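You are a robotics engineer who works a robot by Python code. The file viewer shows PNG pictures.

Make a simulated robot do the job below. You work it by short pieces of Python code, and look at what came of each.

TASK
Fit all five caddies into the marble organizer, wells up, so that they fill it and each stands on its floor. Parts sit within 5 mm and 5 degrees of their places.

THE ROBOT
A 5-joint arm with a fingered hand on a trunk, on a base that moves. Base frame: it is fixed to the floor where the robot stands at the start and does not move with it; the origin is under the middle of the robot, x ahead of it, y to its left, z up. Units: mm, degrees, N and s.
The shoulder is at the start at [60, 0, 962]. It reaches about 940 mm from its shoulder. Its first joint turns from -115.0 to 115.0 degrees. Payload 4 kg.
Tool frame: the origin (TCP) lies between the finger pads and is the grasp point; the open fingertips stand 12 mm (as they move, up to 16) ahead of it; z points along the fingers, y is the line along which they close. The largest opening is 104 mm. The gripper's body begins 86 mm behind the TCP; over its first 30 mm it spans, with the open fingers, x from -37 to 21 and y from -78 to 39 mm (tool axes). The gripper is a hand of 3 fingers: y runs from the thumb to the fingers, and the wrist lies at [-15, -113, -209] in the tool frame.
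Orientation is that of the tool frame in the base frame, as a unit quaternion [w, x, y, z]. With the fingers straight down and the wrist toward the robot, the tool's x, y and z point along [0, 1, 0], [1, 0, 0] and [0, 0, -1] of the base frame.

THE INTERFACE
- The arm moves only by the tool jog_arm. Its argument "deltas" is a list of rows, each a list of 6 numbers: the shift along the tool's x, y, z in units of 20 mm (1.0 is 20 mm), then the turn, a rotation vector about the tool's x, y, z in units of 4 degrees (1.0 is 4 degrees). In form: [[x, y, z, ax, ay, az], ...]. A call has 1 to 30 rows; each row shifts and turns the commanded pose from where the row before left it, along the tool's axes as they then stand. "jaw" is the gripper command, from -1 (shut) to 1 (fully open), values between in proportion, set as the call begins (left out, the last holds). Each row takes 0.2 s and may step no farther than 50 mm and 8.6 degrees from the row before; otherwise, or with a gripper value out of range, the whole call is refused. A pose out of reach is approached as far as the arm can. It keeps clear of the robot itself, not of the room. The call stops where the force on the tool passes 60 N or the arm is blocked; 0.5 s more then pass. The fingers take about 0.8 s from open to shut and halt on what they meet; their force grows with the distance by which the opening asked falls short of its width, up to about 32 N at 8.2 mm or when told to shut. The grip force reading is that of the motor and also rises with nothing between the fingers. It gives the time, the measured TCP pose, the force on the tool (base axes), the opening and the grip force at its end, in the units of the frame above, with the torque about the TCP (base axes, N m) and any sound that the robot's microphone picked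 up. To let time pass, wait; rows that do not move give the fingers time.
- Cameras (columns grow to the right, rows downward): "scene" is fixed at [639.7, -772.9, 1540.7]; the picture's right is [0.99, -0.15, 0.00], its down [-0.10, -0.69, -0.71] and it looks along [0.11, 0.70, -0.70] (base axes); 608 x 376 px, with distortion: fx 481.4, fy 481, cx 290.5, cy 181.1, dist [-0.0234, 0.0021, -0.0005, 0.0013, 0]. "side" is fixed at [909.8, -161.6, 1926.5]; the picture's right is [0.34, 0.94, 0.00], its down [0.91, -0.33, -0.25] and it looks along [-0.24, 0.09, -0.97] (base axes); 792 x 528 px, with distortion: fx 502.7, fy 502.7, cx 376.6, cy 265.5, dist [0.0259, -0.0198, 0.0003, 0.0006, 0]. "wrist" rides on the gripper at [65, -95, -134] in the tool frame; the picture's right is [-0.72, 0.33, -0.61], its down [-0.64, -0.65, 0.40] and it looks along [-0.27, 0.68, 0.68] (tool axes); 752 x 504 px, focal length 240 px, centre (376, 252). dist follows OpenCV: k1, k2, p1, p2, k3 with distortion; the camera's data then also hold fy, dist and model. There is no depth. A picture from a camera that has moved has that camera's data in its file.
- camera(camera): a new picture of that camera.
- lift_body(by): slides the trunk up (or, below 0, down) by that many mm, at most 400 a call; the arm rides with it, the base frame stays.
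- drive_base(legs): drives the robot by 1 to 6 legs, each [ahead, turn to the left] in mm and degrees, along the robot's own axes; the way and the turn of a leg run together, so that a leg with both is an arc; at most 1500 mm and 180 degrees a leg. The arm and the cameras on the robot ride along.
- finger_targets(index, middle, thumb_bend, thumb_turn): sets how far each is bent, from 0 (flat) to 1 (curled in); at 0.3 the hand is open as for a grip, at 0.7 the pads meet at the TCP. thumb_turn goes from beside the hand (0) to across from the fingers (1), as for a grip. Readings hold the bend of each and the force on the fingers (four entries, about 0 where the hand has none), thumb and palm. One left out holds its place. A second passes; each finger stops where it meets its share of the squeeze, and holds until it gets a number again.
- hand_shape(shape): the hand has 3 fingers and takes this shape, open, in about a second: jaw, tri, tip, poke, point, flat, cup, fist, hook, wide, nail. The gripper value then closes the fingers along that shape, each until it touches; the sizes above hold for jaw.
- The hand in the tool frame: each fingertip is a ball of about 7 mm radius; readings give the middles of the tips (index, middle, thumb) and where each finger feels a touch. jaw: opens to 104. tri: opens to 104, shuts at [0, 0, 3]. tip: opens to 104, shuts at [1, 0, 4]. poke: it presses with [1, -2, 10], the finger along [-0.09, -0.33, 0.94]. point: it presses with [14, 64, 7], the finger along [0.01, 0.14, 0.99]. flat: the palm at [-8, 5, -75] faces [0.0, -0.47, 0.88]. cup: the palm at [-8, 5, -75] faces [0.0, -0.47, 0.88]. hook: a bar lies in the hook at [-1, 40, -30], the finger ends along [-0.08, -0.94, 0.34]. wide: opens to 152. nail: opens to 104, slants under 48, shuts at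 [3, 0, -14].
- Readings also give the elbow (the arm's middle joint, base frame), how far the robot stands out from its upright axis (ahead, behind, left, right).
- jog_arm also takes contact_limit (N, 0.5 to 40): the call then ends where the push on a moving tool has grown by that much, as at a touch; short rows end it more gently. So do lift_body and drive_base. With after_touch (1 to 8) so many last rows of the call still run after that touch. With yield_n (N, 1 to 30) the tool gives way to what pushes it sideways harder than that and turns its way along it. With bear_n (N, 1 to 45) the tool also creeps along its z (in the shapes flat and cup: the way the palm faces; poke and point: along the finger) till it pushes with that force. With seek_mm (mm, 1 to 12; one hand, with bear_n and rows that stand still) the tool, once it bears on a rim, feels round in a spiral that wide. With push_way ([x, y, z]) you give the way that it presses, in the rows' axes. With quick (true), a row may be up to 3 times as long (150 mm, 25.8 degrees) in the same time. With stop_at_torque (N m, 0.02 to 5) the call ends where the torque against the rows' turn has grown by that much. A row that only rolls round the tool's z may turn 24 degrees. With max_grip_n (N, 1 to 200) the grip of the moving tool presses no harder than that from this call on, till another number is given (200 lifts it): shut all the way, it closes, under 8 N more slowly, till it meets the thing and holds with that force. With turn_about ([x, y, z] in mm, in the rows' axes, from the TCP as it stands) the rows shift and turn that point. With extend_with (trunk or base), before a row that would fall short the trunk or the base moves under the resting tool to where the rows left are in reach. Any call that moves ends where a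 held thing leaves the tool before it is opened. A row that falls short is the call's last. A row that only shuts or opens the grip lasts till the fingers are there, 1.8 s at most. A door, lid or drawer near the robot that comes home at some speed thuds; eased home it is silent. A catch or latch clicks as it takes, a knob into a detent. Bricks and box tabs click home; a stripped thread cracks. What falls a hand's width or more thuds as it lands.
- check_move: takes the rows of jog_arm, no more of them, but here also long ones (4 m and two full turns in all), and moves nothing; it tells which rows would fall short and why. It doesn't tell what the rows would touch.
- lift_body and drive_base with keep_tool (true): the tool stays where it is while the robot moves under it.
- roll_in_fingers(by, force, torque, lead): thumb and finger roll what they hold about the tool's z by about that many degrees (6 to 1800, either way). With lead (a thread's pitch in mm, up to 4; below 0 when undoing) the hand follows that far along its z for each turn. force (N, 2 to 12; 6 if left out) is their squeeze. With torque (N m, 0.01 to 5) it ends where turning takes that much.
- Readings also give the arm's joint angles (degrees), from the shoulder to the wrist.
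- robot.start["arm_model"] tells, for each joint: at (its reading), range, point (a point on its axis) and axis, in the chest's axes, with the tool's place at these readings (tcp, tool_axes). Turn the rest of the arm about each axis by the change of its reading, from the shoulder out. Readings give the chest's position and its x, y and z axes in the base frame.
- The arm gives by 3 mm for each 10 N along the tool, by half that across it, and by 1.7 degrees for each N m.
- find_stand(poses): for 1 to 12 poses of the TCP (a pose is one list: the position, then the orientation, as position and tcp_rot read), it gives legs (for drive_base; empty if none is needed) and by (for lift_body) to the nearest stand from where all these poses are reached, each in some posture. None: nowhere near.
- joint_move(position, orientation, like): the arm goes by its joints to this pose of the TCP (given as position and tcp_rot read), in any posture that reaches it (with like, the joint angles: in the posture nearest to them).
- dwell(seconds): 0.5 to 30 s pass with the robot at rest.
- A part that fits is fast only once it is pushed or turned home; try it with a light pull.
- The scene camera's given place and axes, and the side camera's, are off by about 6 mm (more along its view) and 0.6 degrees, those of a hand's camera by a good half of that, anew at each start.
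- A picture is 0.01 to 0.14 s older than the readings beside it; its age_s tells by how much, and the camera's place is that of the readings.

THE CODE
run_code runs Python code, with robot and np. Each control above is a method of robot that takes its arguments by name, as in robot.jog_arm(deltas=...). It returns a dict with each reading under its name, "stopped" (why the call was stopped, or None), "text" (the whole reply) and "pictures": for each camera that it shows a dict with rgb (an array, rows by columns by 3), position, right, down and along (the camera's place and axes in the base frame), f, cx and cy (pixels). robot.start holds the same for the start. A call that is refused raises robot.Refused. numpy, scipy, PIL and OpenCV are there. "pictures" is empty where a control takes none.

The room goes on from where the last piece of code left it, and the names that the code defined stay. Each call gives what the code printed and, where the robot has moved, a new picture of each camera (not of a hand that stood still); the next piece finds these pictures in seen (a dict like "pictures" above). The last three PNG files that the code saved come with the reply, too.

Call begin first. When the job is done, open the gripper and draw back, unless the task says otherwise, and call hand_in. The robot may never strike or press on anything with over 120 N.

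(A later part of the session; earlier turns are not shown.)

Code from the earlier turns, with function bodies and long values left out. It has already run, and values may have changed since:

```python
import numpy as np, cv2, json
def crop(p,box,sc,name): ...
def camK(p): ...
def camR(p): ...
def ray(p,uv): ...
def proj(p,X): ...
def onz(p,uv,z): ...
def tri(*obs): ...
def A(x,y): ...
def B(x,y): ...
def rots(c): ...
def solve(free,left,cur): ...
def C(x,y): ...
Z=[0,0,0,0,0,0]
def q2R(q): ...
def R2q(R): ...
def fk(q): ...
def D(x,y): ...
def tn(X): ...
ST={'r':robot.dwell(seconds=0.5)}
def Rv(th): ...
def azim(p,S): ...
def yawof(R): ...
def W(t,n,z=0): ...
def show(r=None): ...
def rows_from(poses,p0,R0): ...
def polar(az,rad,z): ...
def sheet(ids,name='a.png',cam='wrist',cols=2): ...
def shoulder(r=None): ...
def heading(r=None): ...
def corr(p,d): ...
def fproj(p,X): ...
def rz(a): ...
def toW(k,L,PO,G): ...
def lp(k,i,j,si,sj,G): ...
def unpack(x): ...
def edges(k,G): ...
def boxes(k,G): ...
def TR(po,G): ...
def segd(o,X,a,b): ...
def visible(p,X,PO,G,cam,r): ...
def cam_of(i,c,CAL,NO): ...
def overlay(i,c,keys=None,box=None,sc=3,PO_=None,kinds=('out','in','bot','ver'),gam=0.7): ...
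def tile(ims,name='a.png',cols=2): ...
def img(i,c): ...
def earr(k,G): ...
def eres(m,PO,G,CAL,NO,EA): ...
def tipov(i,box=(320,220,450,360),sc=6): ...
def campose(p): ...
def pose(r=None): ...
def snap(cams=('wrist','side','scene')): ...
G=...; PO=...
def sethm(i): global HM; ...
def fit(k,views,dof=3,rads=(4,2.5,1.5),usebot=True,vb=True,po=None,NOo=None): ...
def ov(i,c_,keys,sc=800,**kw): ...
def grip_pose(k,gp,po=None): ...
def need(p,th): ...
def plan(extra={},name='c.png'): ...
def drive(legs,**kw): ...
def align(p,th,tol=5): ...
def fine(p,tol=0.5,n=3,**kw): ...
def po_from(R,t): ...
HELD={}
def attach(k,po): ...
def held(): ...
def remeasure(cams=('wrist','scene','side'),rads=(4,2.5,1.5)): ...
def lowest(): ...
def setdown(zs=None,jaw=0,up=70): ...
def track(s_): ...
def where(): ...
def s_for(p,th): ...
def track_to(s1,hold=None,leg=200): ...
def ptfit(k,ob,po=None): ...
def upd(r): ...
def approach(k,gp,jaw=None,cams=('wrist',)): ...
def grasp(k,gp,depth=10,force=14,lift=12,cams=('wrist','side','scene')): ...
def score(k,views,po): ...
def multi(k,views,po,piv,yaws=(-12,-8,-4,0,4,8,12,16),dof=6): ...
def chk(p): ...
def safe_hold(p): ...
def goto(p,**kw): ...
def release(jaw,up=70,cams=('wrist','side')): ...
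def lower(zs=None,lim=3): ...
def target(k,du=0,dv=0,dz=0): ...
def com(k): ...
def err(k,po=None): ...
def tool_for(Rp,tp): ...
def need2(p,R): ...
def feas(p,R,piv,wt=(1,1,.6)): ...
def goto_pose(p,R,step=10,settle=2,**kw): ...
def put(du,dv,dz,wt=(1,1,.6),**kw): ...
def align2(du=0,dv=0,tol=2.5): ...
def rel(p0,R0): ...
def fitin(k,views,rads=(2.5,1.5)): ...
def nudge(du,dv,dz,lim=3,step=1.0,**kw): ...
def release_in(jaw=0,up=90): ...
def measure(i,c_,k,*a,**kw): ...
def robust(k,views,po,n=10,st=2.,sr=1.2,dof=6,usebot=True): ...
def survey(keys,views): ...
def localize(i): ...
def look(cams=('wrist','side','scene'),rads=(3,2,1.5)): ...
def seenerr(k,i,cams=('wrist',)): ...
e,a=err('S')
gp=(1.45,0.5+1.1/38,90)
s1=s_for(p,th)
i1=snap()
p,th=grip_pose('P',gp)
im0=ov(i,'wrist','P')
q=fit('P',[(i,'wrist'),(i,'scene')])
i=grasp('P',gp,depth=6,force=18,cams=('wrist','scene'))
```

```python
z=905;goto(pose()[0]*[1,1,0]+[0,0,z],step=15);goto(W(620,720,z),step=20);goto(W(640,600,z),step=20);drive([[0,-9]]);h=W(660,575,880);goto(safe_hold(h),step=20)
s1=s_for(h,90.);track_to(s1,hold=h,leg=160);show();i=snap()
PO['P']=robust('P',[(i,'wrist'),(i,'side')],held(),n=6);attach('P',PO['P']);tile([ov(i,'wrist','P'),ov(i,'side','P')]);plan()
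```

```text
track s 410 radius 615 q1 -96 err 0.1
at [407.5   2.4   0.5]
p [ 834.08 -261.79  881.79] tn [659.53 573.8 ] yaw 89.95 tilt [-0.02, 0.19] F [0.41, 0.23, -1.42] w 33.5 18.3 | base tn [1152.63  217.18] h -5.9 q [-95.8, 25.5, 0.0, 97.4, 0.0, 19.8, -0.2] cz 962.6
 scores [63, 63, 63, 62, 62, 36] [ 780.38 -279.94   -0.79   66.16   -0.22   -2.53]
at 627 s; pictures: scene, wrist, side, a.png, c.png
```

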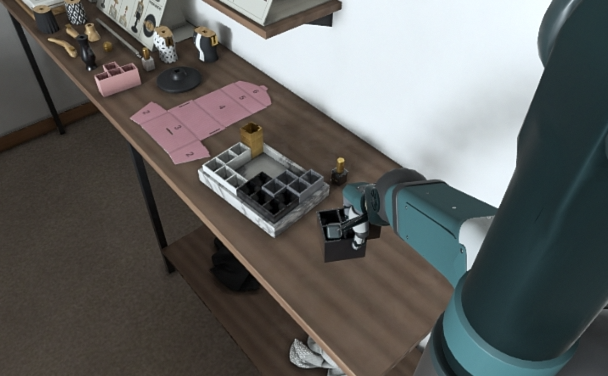

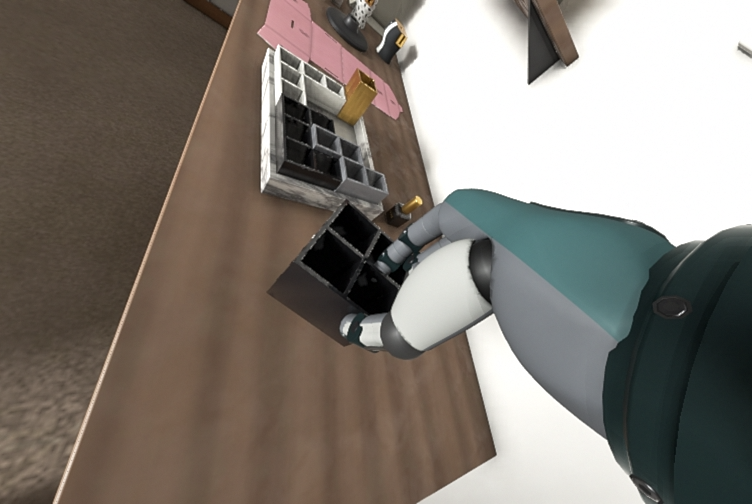

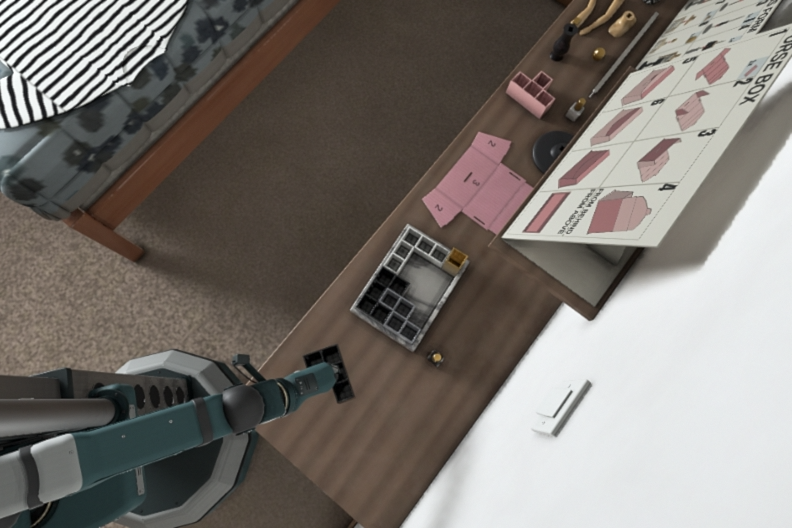

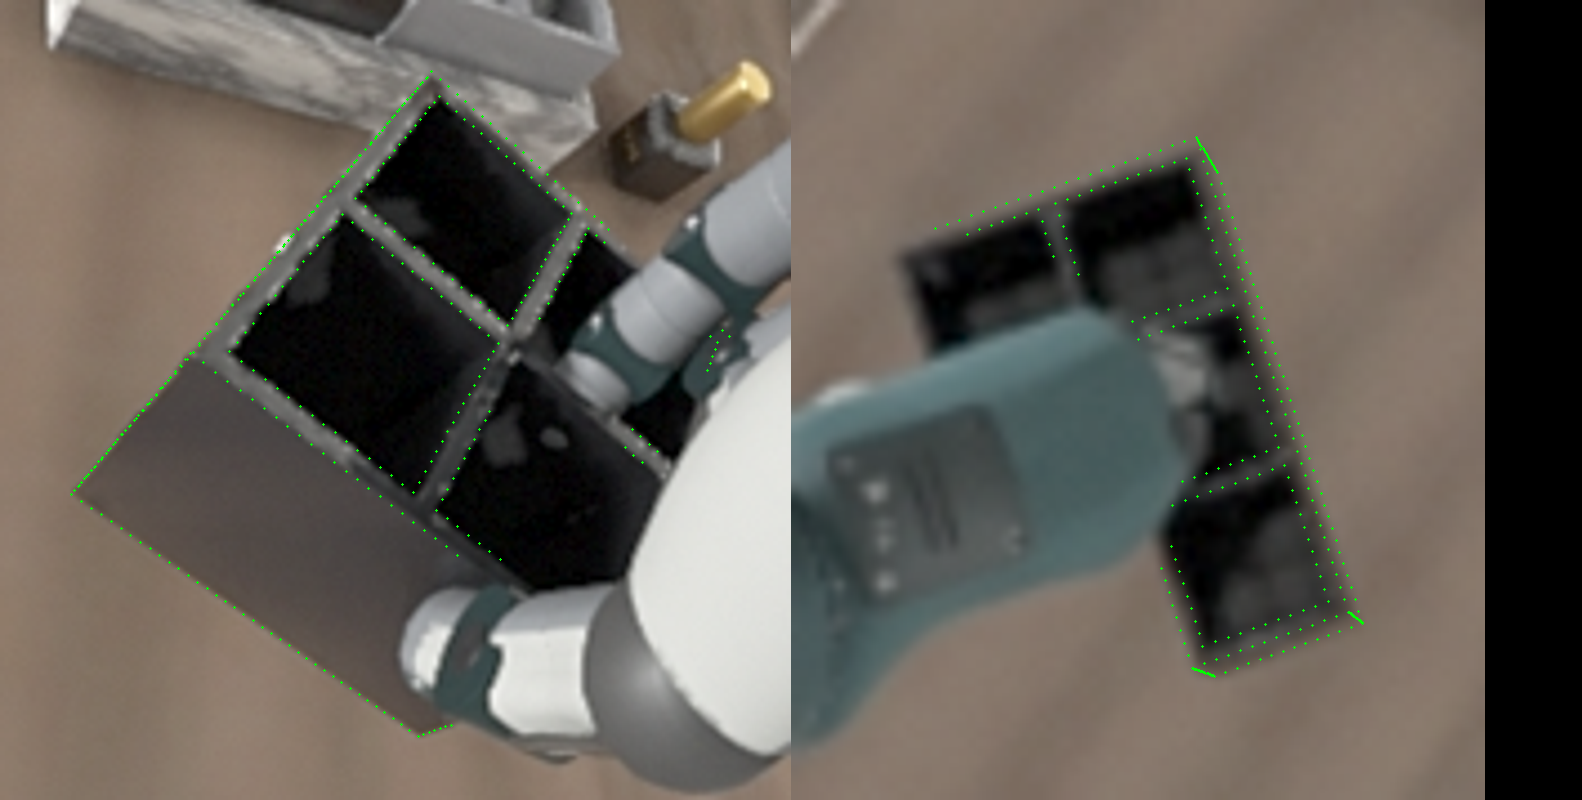

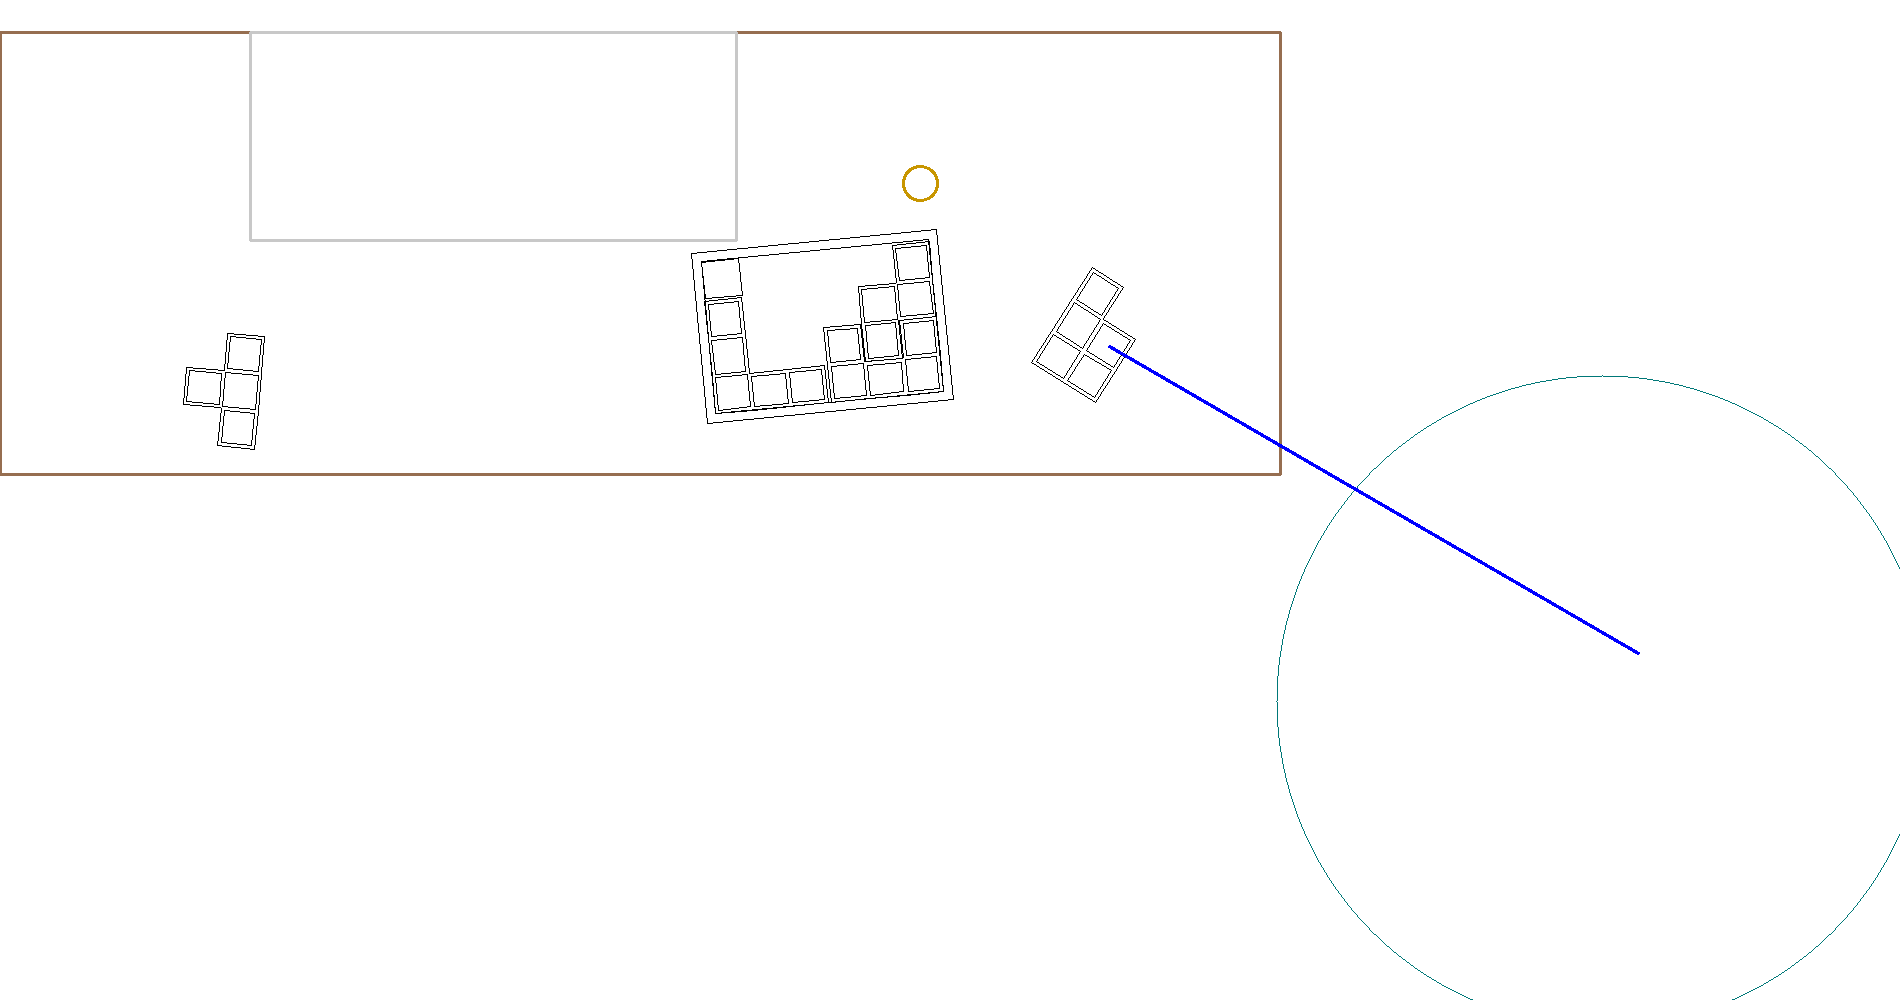

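```python
lower();i0=release(-0.07,up=100,cams=('wrist','side'))
upd(robot.hand_shape(shape='jaw'));upd(robot.jog_arm(deltas=[Z]*4,jaw=0))
gp=(1.5-1.1/38,0.55,0);p,th=grip_pose('P',gp);s1=s_for(p,th)
if track_to(s1,hold=W(660,580,915),leg=220):
    i=approach('P',gp,cams=('wrist','side','scene'));tile([ov(i,'wrist','P'),ov(i,'scene','P')])
```

```text
STOPPED: stopped in row 10: the force on the tool changed by as much as was asked; the commanded pose now lies on the r
p [ 836.06 -260.43  813.22] tn [659.4  576.19] yaw 89.92 tilt [-0.12, 0.15] F [1.4, 0.2, -1.1] w 34.0 18.1 | base tn [1152.63  217.18] h -5.9 q [-95.8, 31.6, 0.0, 100.3, 0.0, 10.9, -0.2] cz 962.6
lowest -2.808458646342956
P [ 782.64 -279.38   -0.36   -0.83    0.5    -2.15] n [73, 39] med|r| 0.19
open 48.6 [0.1, 0.0, 0.1, 0.1, 0.0, 0.0]
P [ 779.12 -281.13    0.16] n [121, 41] med|r| 0.14
track s -508 radius 613 q1 -59 err 0.0
at [-508.6   -0.1    0. ]
align rest [  1.1 612.3]
P [ 778.58 -281.47   -0.05] n [135, 33, 90] med|r| 0.17
p [ 834.46 -259.21  841.77] tn [657.53 575.47] yaw 0.19 tilt [-0.12, 0.36] F [-0.01, 0.67, 0.14] w 51.4 0.0 | base tn [292.62  45.98] h -58.5 q [-58.4, 28.8, 0.0, 99.5, 0.0, 14.3, -0.3] cz 962.6
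yaw wanted -0.05220636097726583 stands out [420.0, 286.0, 586.0, 326.0]
P [ 778.39 -280.38   -0.11] n [140] med|r| 0.20
at 665 s; pictures: scene, wrist, side, a.png
```

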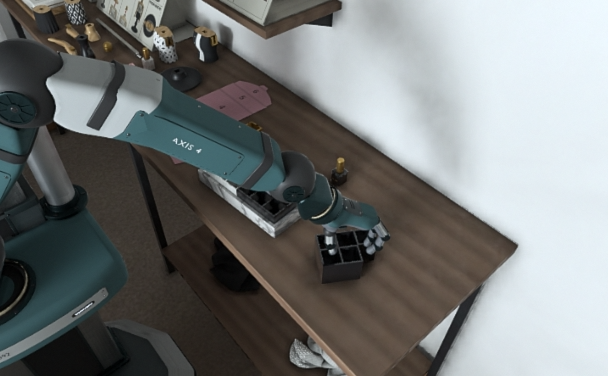

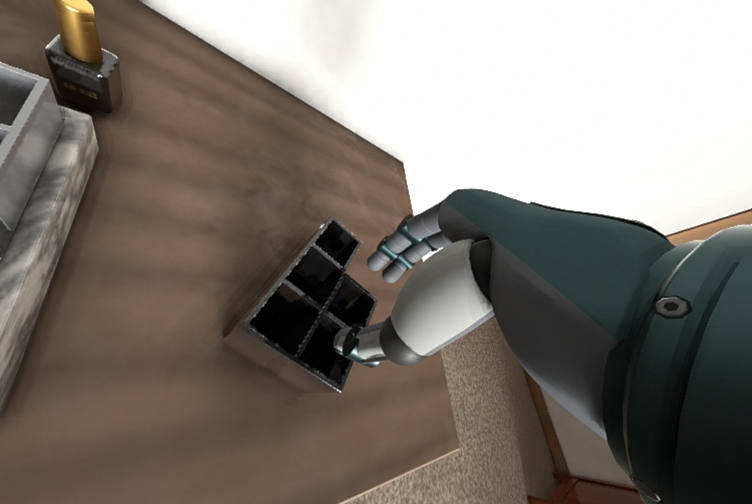

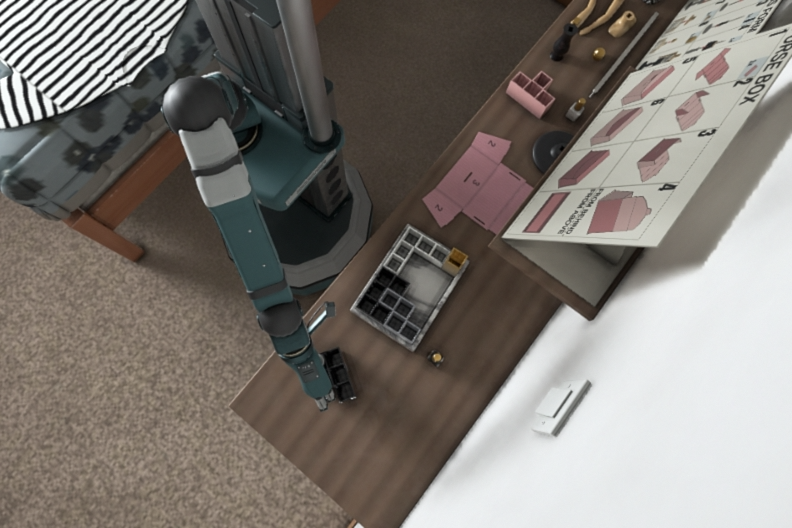

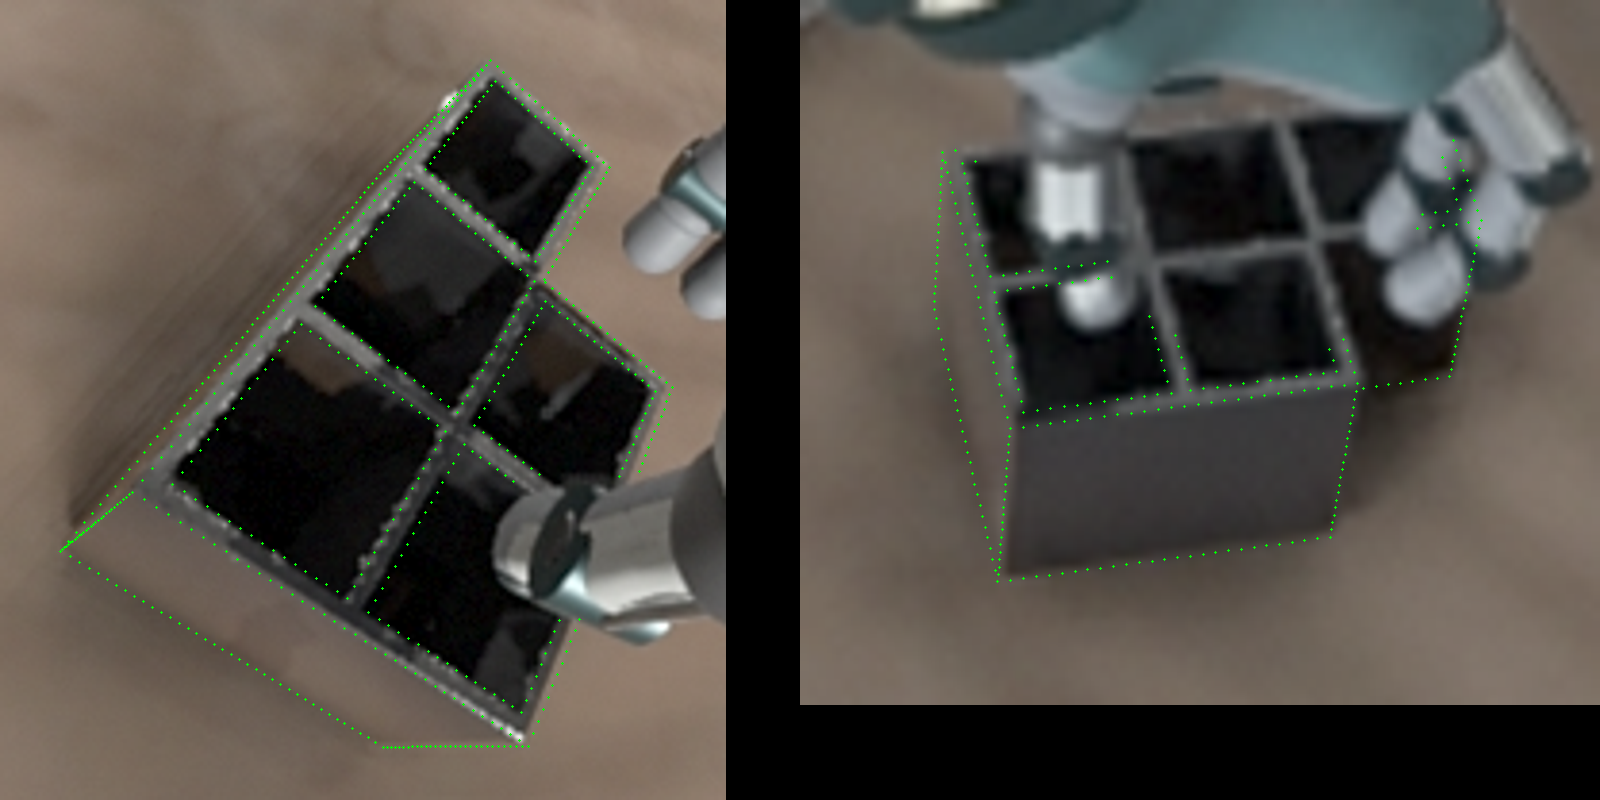

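```python
PO['P']=[778.6,-281.0,-0.05]
i=grasp('P',gp,depth=8,force=20)
assert HELD and ST['r']['grip_width']>28
PO['P']=robust('P',[(i,'wrist'),(i,'scene'),(i,'side')],held(),n=6);attach('P',PO['P'])
z=G['zt']+G['hP']-8+100;goto(pose()[0]*[1,1,0]+[0,0,z],step=15)
p,R=tool_for(*target('P'));print(tn(p),need2(p,R))
goto(W(400,600,z),step=20);drive([[need2(p,R)*.9,0]]);goto(W(tn(p)[0]+8,tn(p)[1],z),step=20);i=snap();PO['P']=robust('P',[(i,'wrist'),(i,'scene'),(i,'side')],held(),n=6);attach('P',PO['P'])
align2(0.5,0);put(5,3,82);show();i=look();tile([ov(i,'wrist','PSUVO',sc=900),ov(i,'scene','PSUVO',sc=900)])
```

```text
p [ 834.83 -261.89  811.45] tn [660.01 574.38] yaw 0.17 tilt [-0.18, -0.12] F [-0.01, 0.14, 0.03] w 33.2 20.3 | base tn [292.62  45.98] h -58.5 q [-58.4, 31.9, 0.0, 100.0, 0.0, 11.2, -0.3] cz 962.6
[[6.5, 22.7, 5.0], [-10.8, 24.5, 3.8], [0.2, -24.3, 3.1]] [12.6, 6.0, 0.0, 0.0, 18.9, 0.0] [[6.3, 18.7, 4.0], [-11.1, 18.9, 3.7], [0.8, -19.5, 2.8]]
p [ 835.23 -262.21  823.  ] tn [660.49 574.55] yaw -0.21 tilt [0.04, -0.06] F [0.08, 0.04, -1.24] w 33.2 20.1 | base tn [292.62  45.98] h -58.5 q [-58.3, 30.7, 0.0, 99.7, 0.0, 12.6, 0.0] cz 962.6
[12.4, 6.5, 0.1, 0.0, 18.8, 0.0] [[6.4, 19.7, 3.7], [-10.6, 19.1, 4.2], [0.7, -20.5, 2.9]]
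P [ 779.43 -284.9    -0.93   11.85   -2.9    -1.14] n [111, 37, 31] med|r| 0.18
  change vs predicted [ 0.51 -4.14 -0.5   0.43 -3.11 -1.09]
 scores [79, 79, 79, 54, 47, 46] [ 779.43 -284.91   -0.92   11.85   -2.9    -1.15]
[349.57 609.89] 119.31644109625185
 scores [99, 99, 99, 92, 82, 69] [679.13 -40.13  40.54 101.43  -3.4    0.12]
align rest 0.7
p [708.11  19.14 907.07] tn [354.22 613.45] yaw 37.13 tilt [2.77, 0.04] F [0.0, 0.2, -1.67] w 30.9 19.4 | base tn [404.73  47.78] h -58.0 q [-99.1, 18.6, 0.0, 103.4, 0.0, 20.9, 4.8] cz 962.3
  cam corr [-1.15 -0.41 -0.53 -0.08 -0.35  0.01]
  wrist only: P off: du 4.45 dv 3.40 dz 82.77 | about u 0.90 v -0.92 yaw 0.06
P off: du 4.48 dv 3.41 dz 82.81 | about u 0.90 v -0.96 yaw 0.08
at 683 s; pictures: scene, wrist, side, a.png
```

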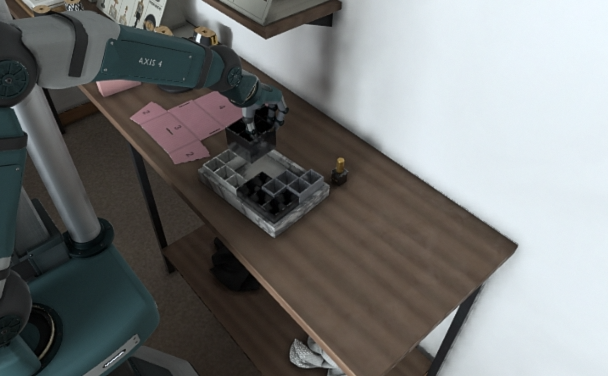

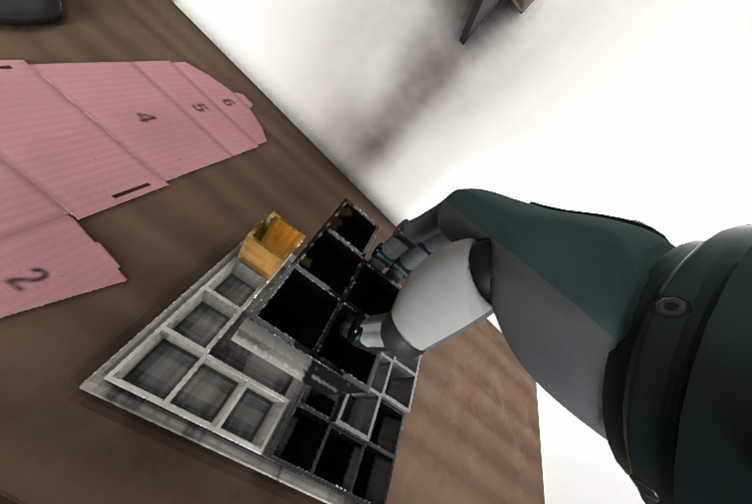

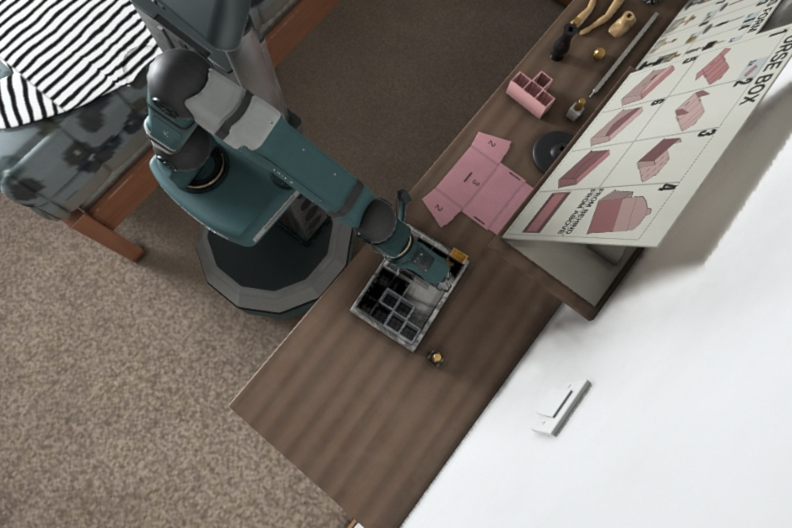

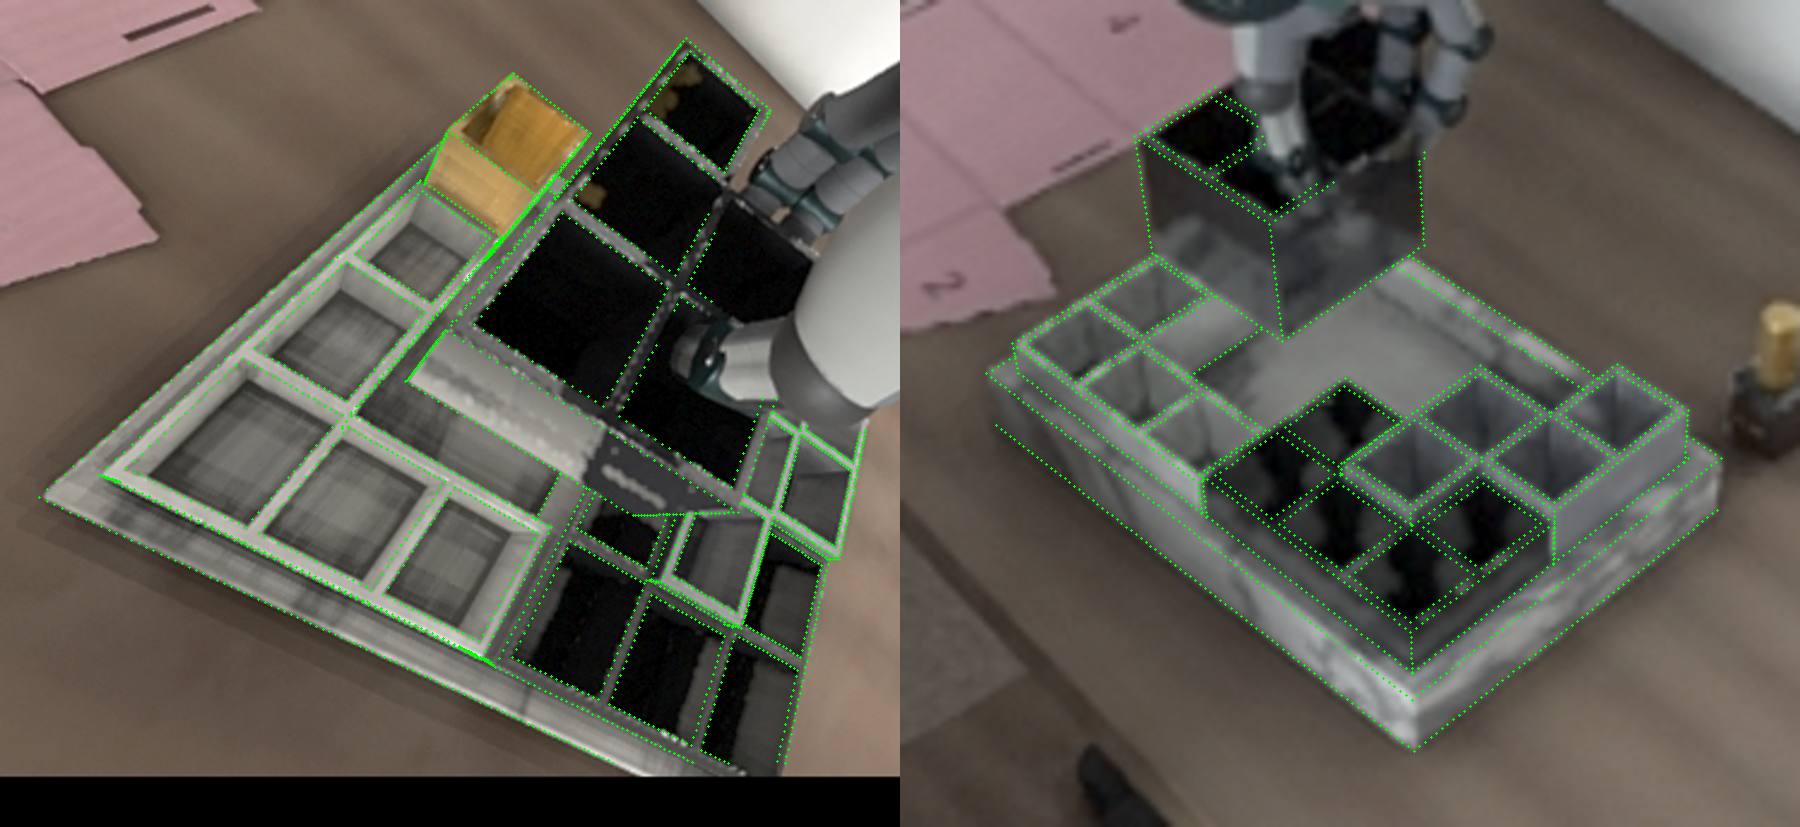

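```python
r=put(4,3,46,step=4,contact_limit=2.5);i=look()
if not r['stopped']:
    r=put(0.6,2.5,44,step=1.5,contact_limit=2.5);i=look();show()
tile([ov(i,'wrist','PSUVO',sc=900),ov(i,'scene','PSUVO',sc=900)])
```

```text
cam corr [-0.22 -0.35 -0.82 -0.05 -0.11  0.06]
  wrist only: P off: du 4.36 dv 3.06 dz 45.08 | about u 0.26 v -1.04 yaw -1.59
P off: du 4.73 dv 3.05 dz 45.18 | about u 0.26 v -1.54 yaw -1.74
  cam corr [-0.13 -0.35 -0.19 -0.06 -0.28  0.02]
  wrist only: P off: du -0.34 dv 1.79 dz 44.36 | about u -0.25 v -1.36 yaw -0.25
P off: du -0.34 dv 1.76 dz 44.45 | about u -0.26 v -1.38 yaw -0.25
p [704.14  23.15 869.23] tn [348.72 612.16] yaw 37.79 tilt [2.51, -0.82] F [0.2, 0.39, -1.13] w 31.3 20.3 | base tn [404.73  47.78] h -58.0 q [-99.7, 22.0, 0.0, 105.0, 0.0, 17.0, 4.5] cz 962.3
at 687 s; pictures: scene, wrist, side, a.png
```

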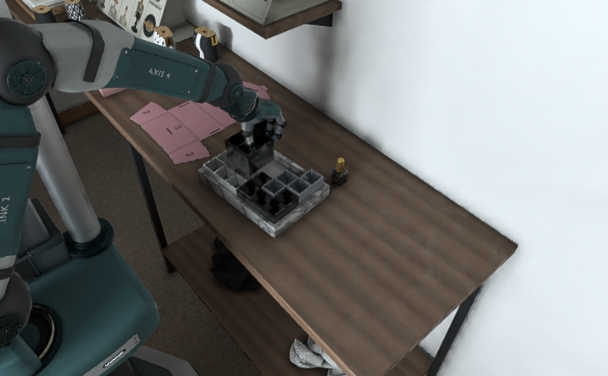

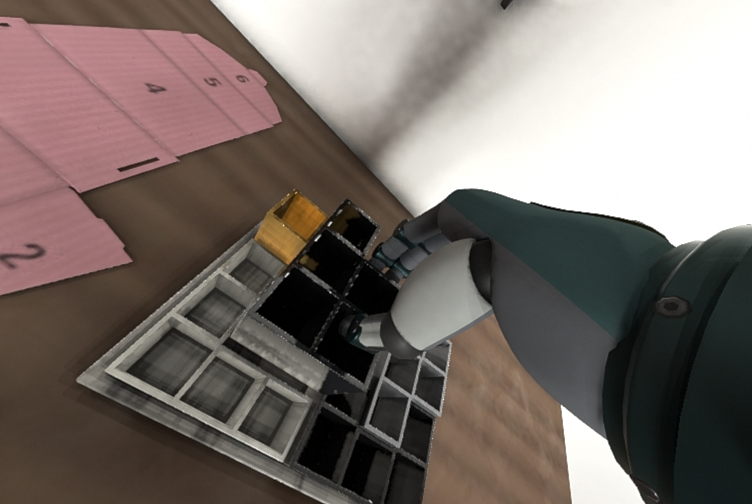

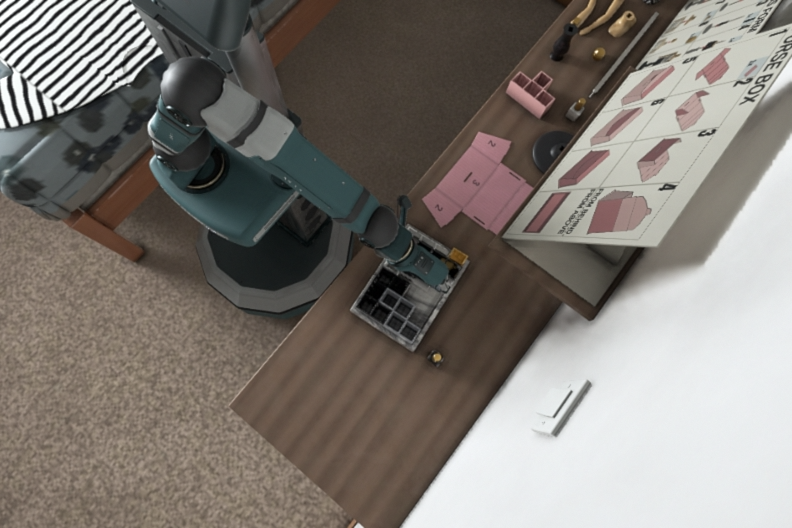

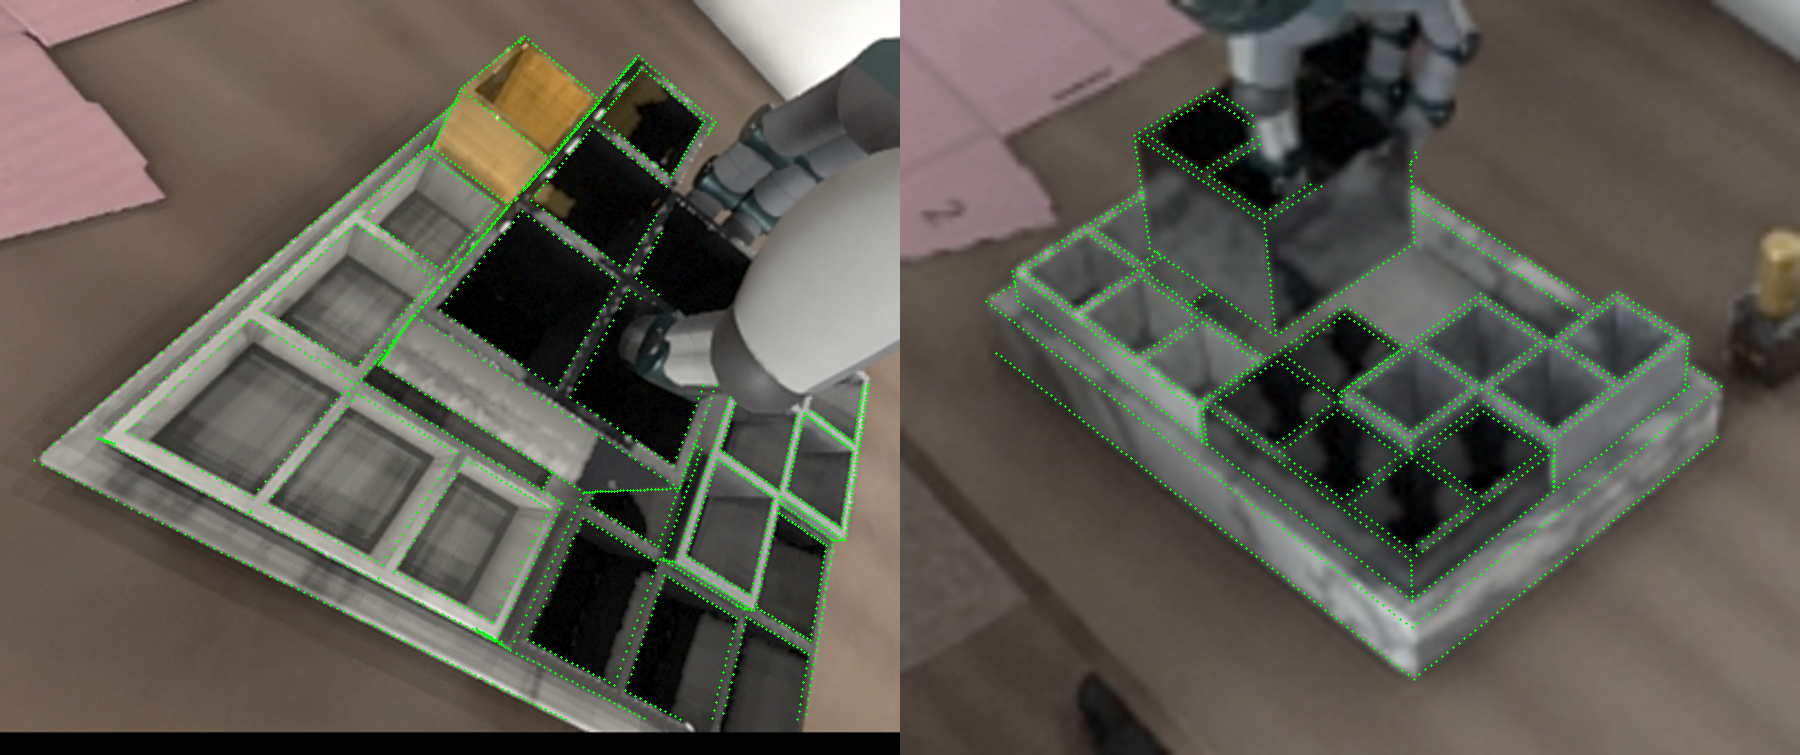

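```python
r=nudge(0.7,0,-22,lim=2.5,step=1.5);i=look();e,a=err('P')
if e[2]<25:
    r=nudge(0,-0.8-e[1],0,lim=2.5);i=look()
    r=nudge(0,0,-27,lim=3,step=1.5);i=look()
tile([ov(i,'wrist','PSUVO',sc=900),ov(i,'scene','PSUVO',sc=900)])
```

```text
moved [  0.15  -0.22 -23.55] F(u,v,z) [ 0.39  0.19 -1.18] [13.2, 6.3, 0.0, 0.0, 19.3, 0.0]
  cam corr [ 0.13 -0.17 -0.38 -0.03 -0.19  0.1 ]
  wrist only: P off: du -0.01 dv 1.41 dz 21.82 | about u -0.48 v -0.64 yaw 0.47
P off: du -0.02 dv 1.45 dz 21.76 | about u -0.45 v -0.63 yaw 0.47
P off: du -0.02 dv 1.45 dz 21.76 | about u -0.45 v -0.63 yaw 0.47
  moved [ 1.13 -2.56  0.73] F(u,v,z) [ 0.82 -0.02 -1.22] [13.3, 6.2, 0.0, 0.0, 19.3, 0.0]
  cam corr [-1.84  0.02  0.12 -0.09 -0.19  0.12]
  wrist only: P off: du 0.24 dv -2.08 dz 22.27 | about u -0.93 v -0.81 yaw 0.56
P off: du 0.23 dv -1.39 dz 21.62 | about u -0.52 v -0.78 yaw 0.56
STOPPED: stopped in row 18: the force on the tool changed by as much as was asked; the commanded pose now lies on the r
  moved [  0.19  -1.35 -22.69] F(u,v,z) [ 0.26  0.18 -0.4 ] [13.3, 6.3, 0.0, 0.0, 19.0, 0.0]
  cam corr [-0.01 -1.35 -0.05  0.02 -0.13  0.25]
  wrist only: P off: du -0.25 dv -2.01 dz 1.14 | about u -0.22 v -0.42 yaw 0.05
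P off: du -0.05 dv -1.49 dz 0.80 | about u 0.05 v -0.63 yaw 0.11
at 695 s; pictures: scene, wrist, side, a.png
```

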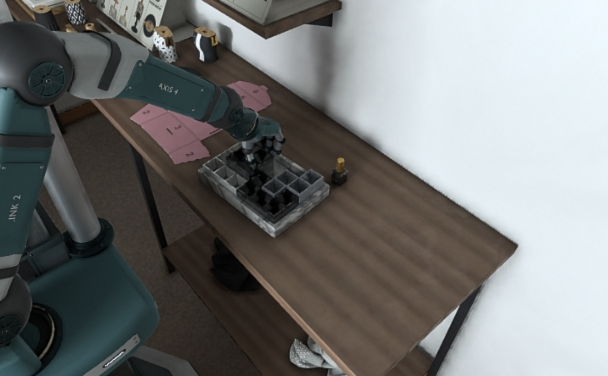

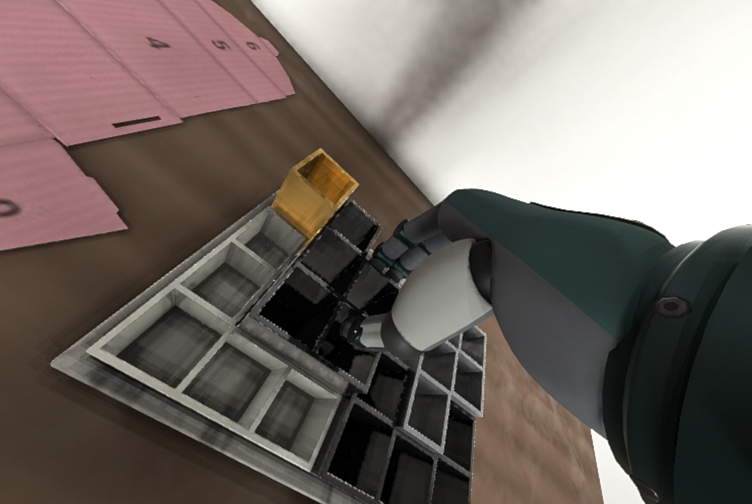

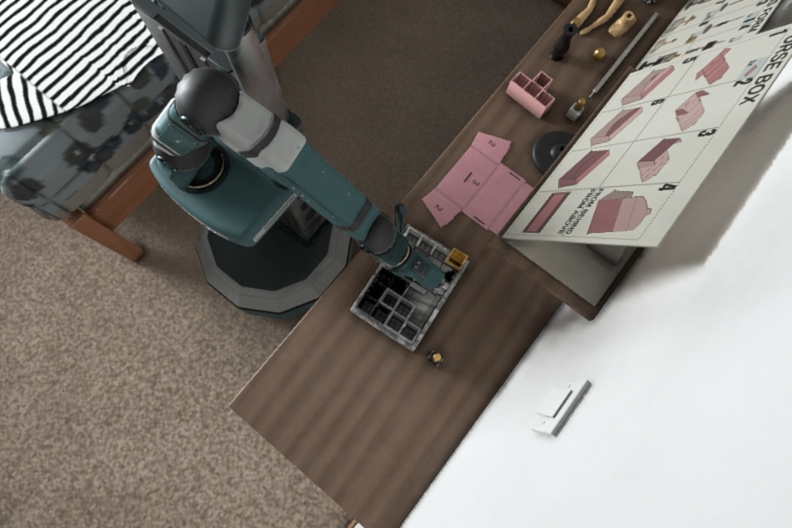

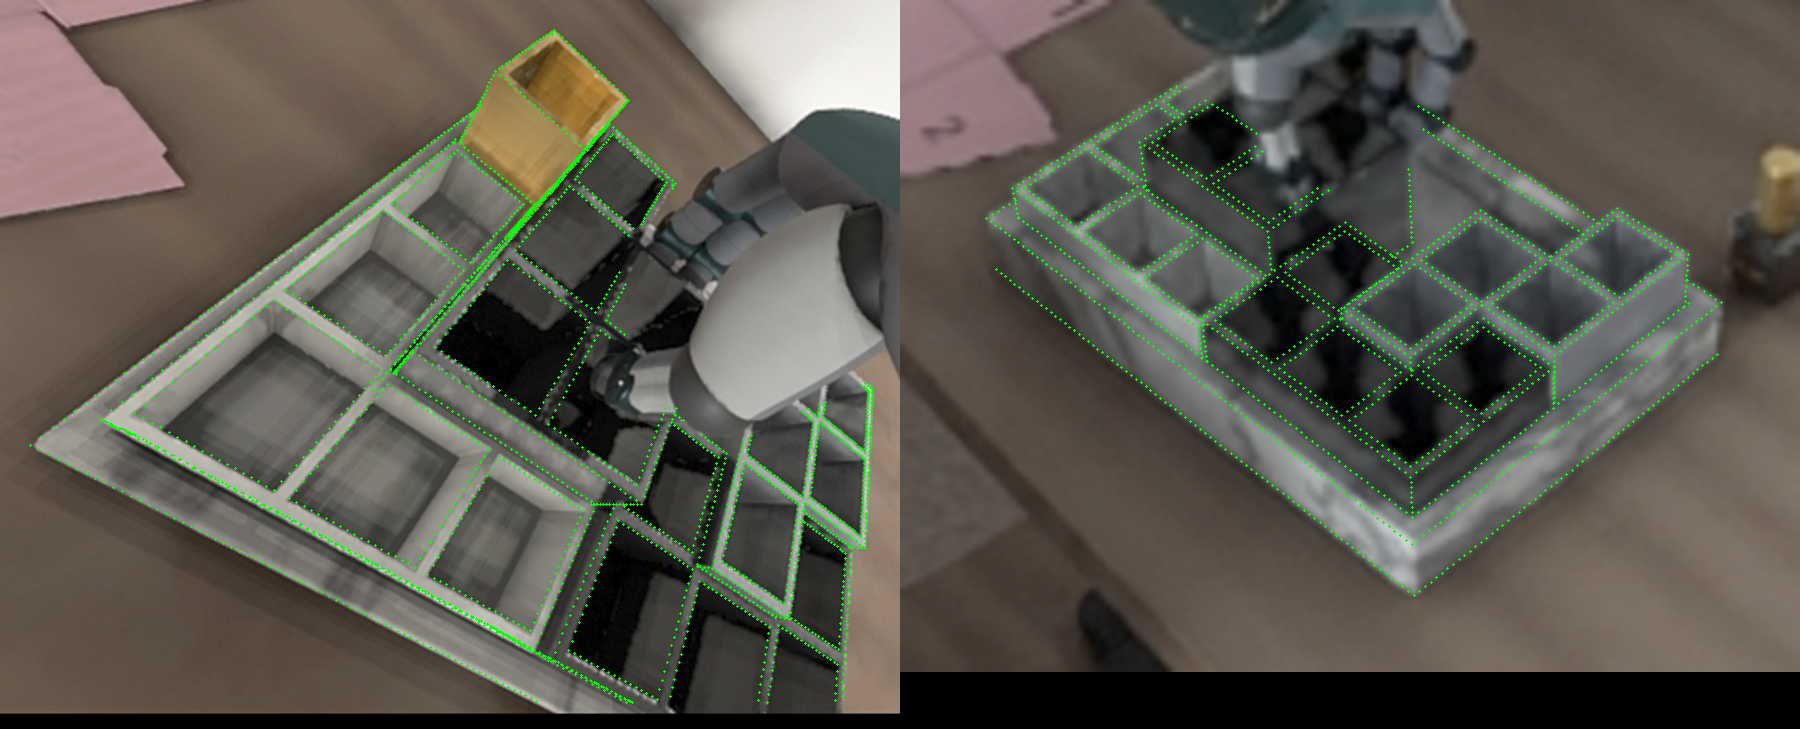

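```python
nudge(0,0,0.8,lim=8);nudge(-3.5,0,0,lim=2.5);nudge(0,-3,0,lim=2.5);nudge(0,0,-3,lim=2.5);i=look()
i=release_in(up=85);localize(i)
goto(W(520,560,915));j=look()
for k in 'VUSP':
    PO[k]=fitin(k,[(i,'wrist'),(j,'wrist'),(j,'side'),(j,'scene')])
fit('O',[(j,'side'),(j,'scene')])
tile([ov(j,'wrist','PSUVO',sc=900),ov(j,'side','PSUVO',sc=900)])
```

```text
moved [ 0.32 -1.28 -1.11] F(u,v,z) [ 0.36  0.44 -0.6 ] [13.3, 6.2, 0.0, 0.0, 19.2, 0.0]
STOPPED: stopped in row 3: the force on the tool changed by as much as was asked; the commanded pose now lies on the ro
  moved [0.11 1.76 1.64] F(u,v,z) [ 1.78  0.53 -2.  ] [13.1, 6.0, 0.1, 0.1, 19.2, 0.0]
STOPPED: stopped in row 4: the force on the tool changed by as much as was asked; the commanded pose now lies on the ro
  moved [-0.84 -1.23 -0.51] F(u,v,z) [ 0.06  1.08 -1.1 ] [13.7, 6.5, 0.0, 0.1, 19.1, 0.0]
STOPPED: stopped in row 3: the force on the tool changed by as much as was asked; the commanded pose now lies on the ro
  moved [ 0.68  0.06 -0.87] F(u,v,z) [ 1.41  1.69 -0.4 ] [14.0, 6.4, 0.0, 0.0, 19.0, 0.1]
  cam corr [-0.2  -0.61 -0.72  0.01 -0.09  0.13]
  wrist only: P off: du -1.03 dv -2.40 dz 1.06 | about u -0.01 v -0.10 yaw -0.37
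P off: du -0.89 dv -1.93 dz 0.70 | about u 0.21 v -0.09 yaw -0.21
open 51.4 [0.1, 0.1, 0.0, 0.0, 0.0, 0.0]
P off: du 0.07 dv -1.77 dz 0.14 | about u 0.49 v -0.29 yaw -0.40
  cam corr [ 0.64 -0.74  0.32  0.    0.18 -0.03]
V off: du -0.97 dv -1.16 dz -0.06 | about u -0.06 v 0.33 yaw -0.06
U off: du 1.17 dv -0.93 dz -0.18 | about u 0.36 v -0.28 yaw -0.22
S off: du 0.79 dv -1.85 dz 0.04 | about u -0.09 v 0.08 yaw -0.10
P off: du -0.67 dv -1.50 dz -0.46 | about u 0.25 v 0.08 yaw -0.32
O [571.84  37.57 -52.86] n [111, 82] med|r| 0.14
at 707 s; pictures: scene, wrist, side, a.png
```

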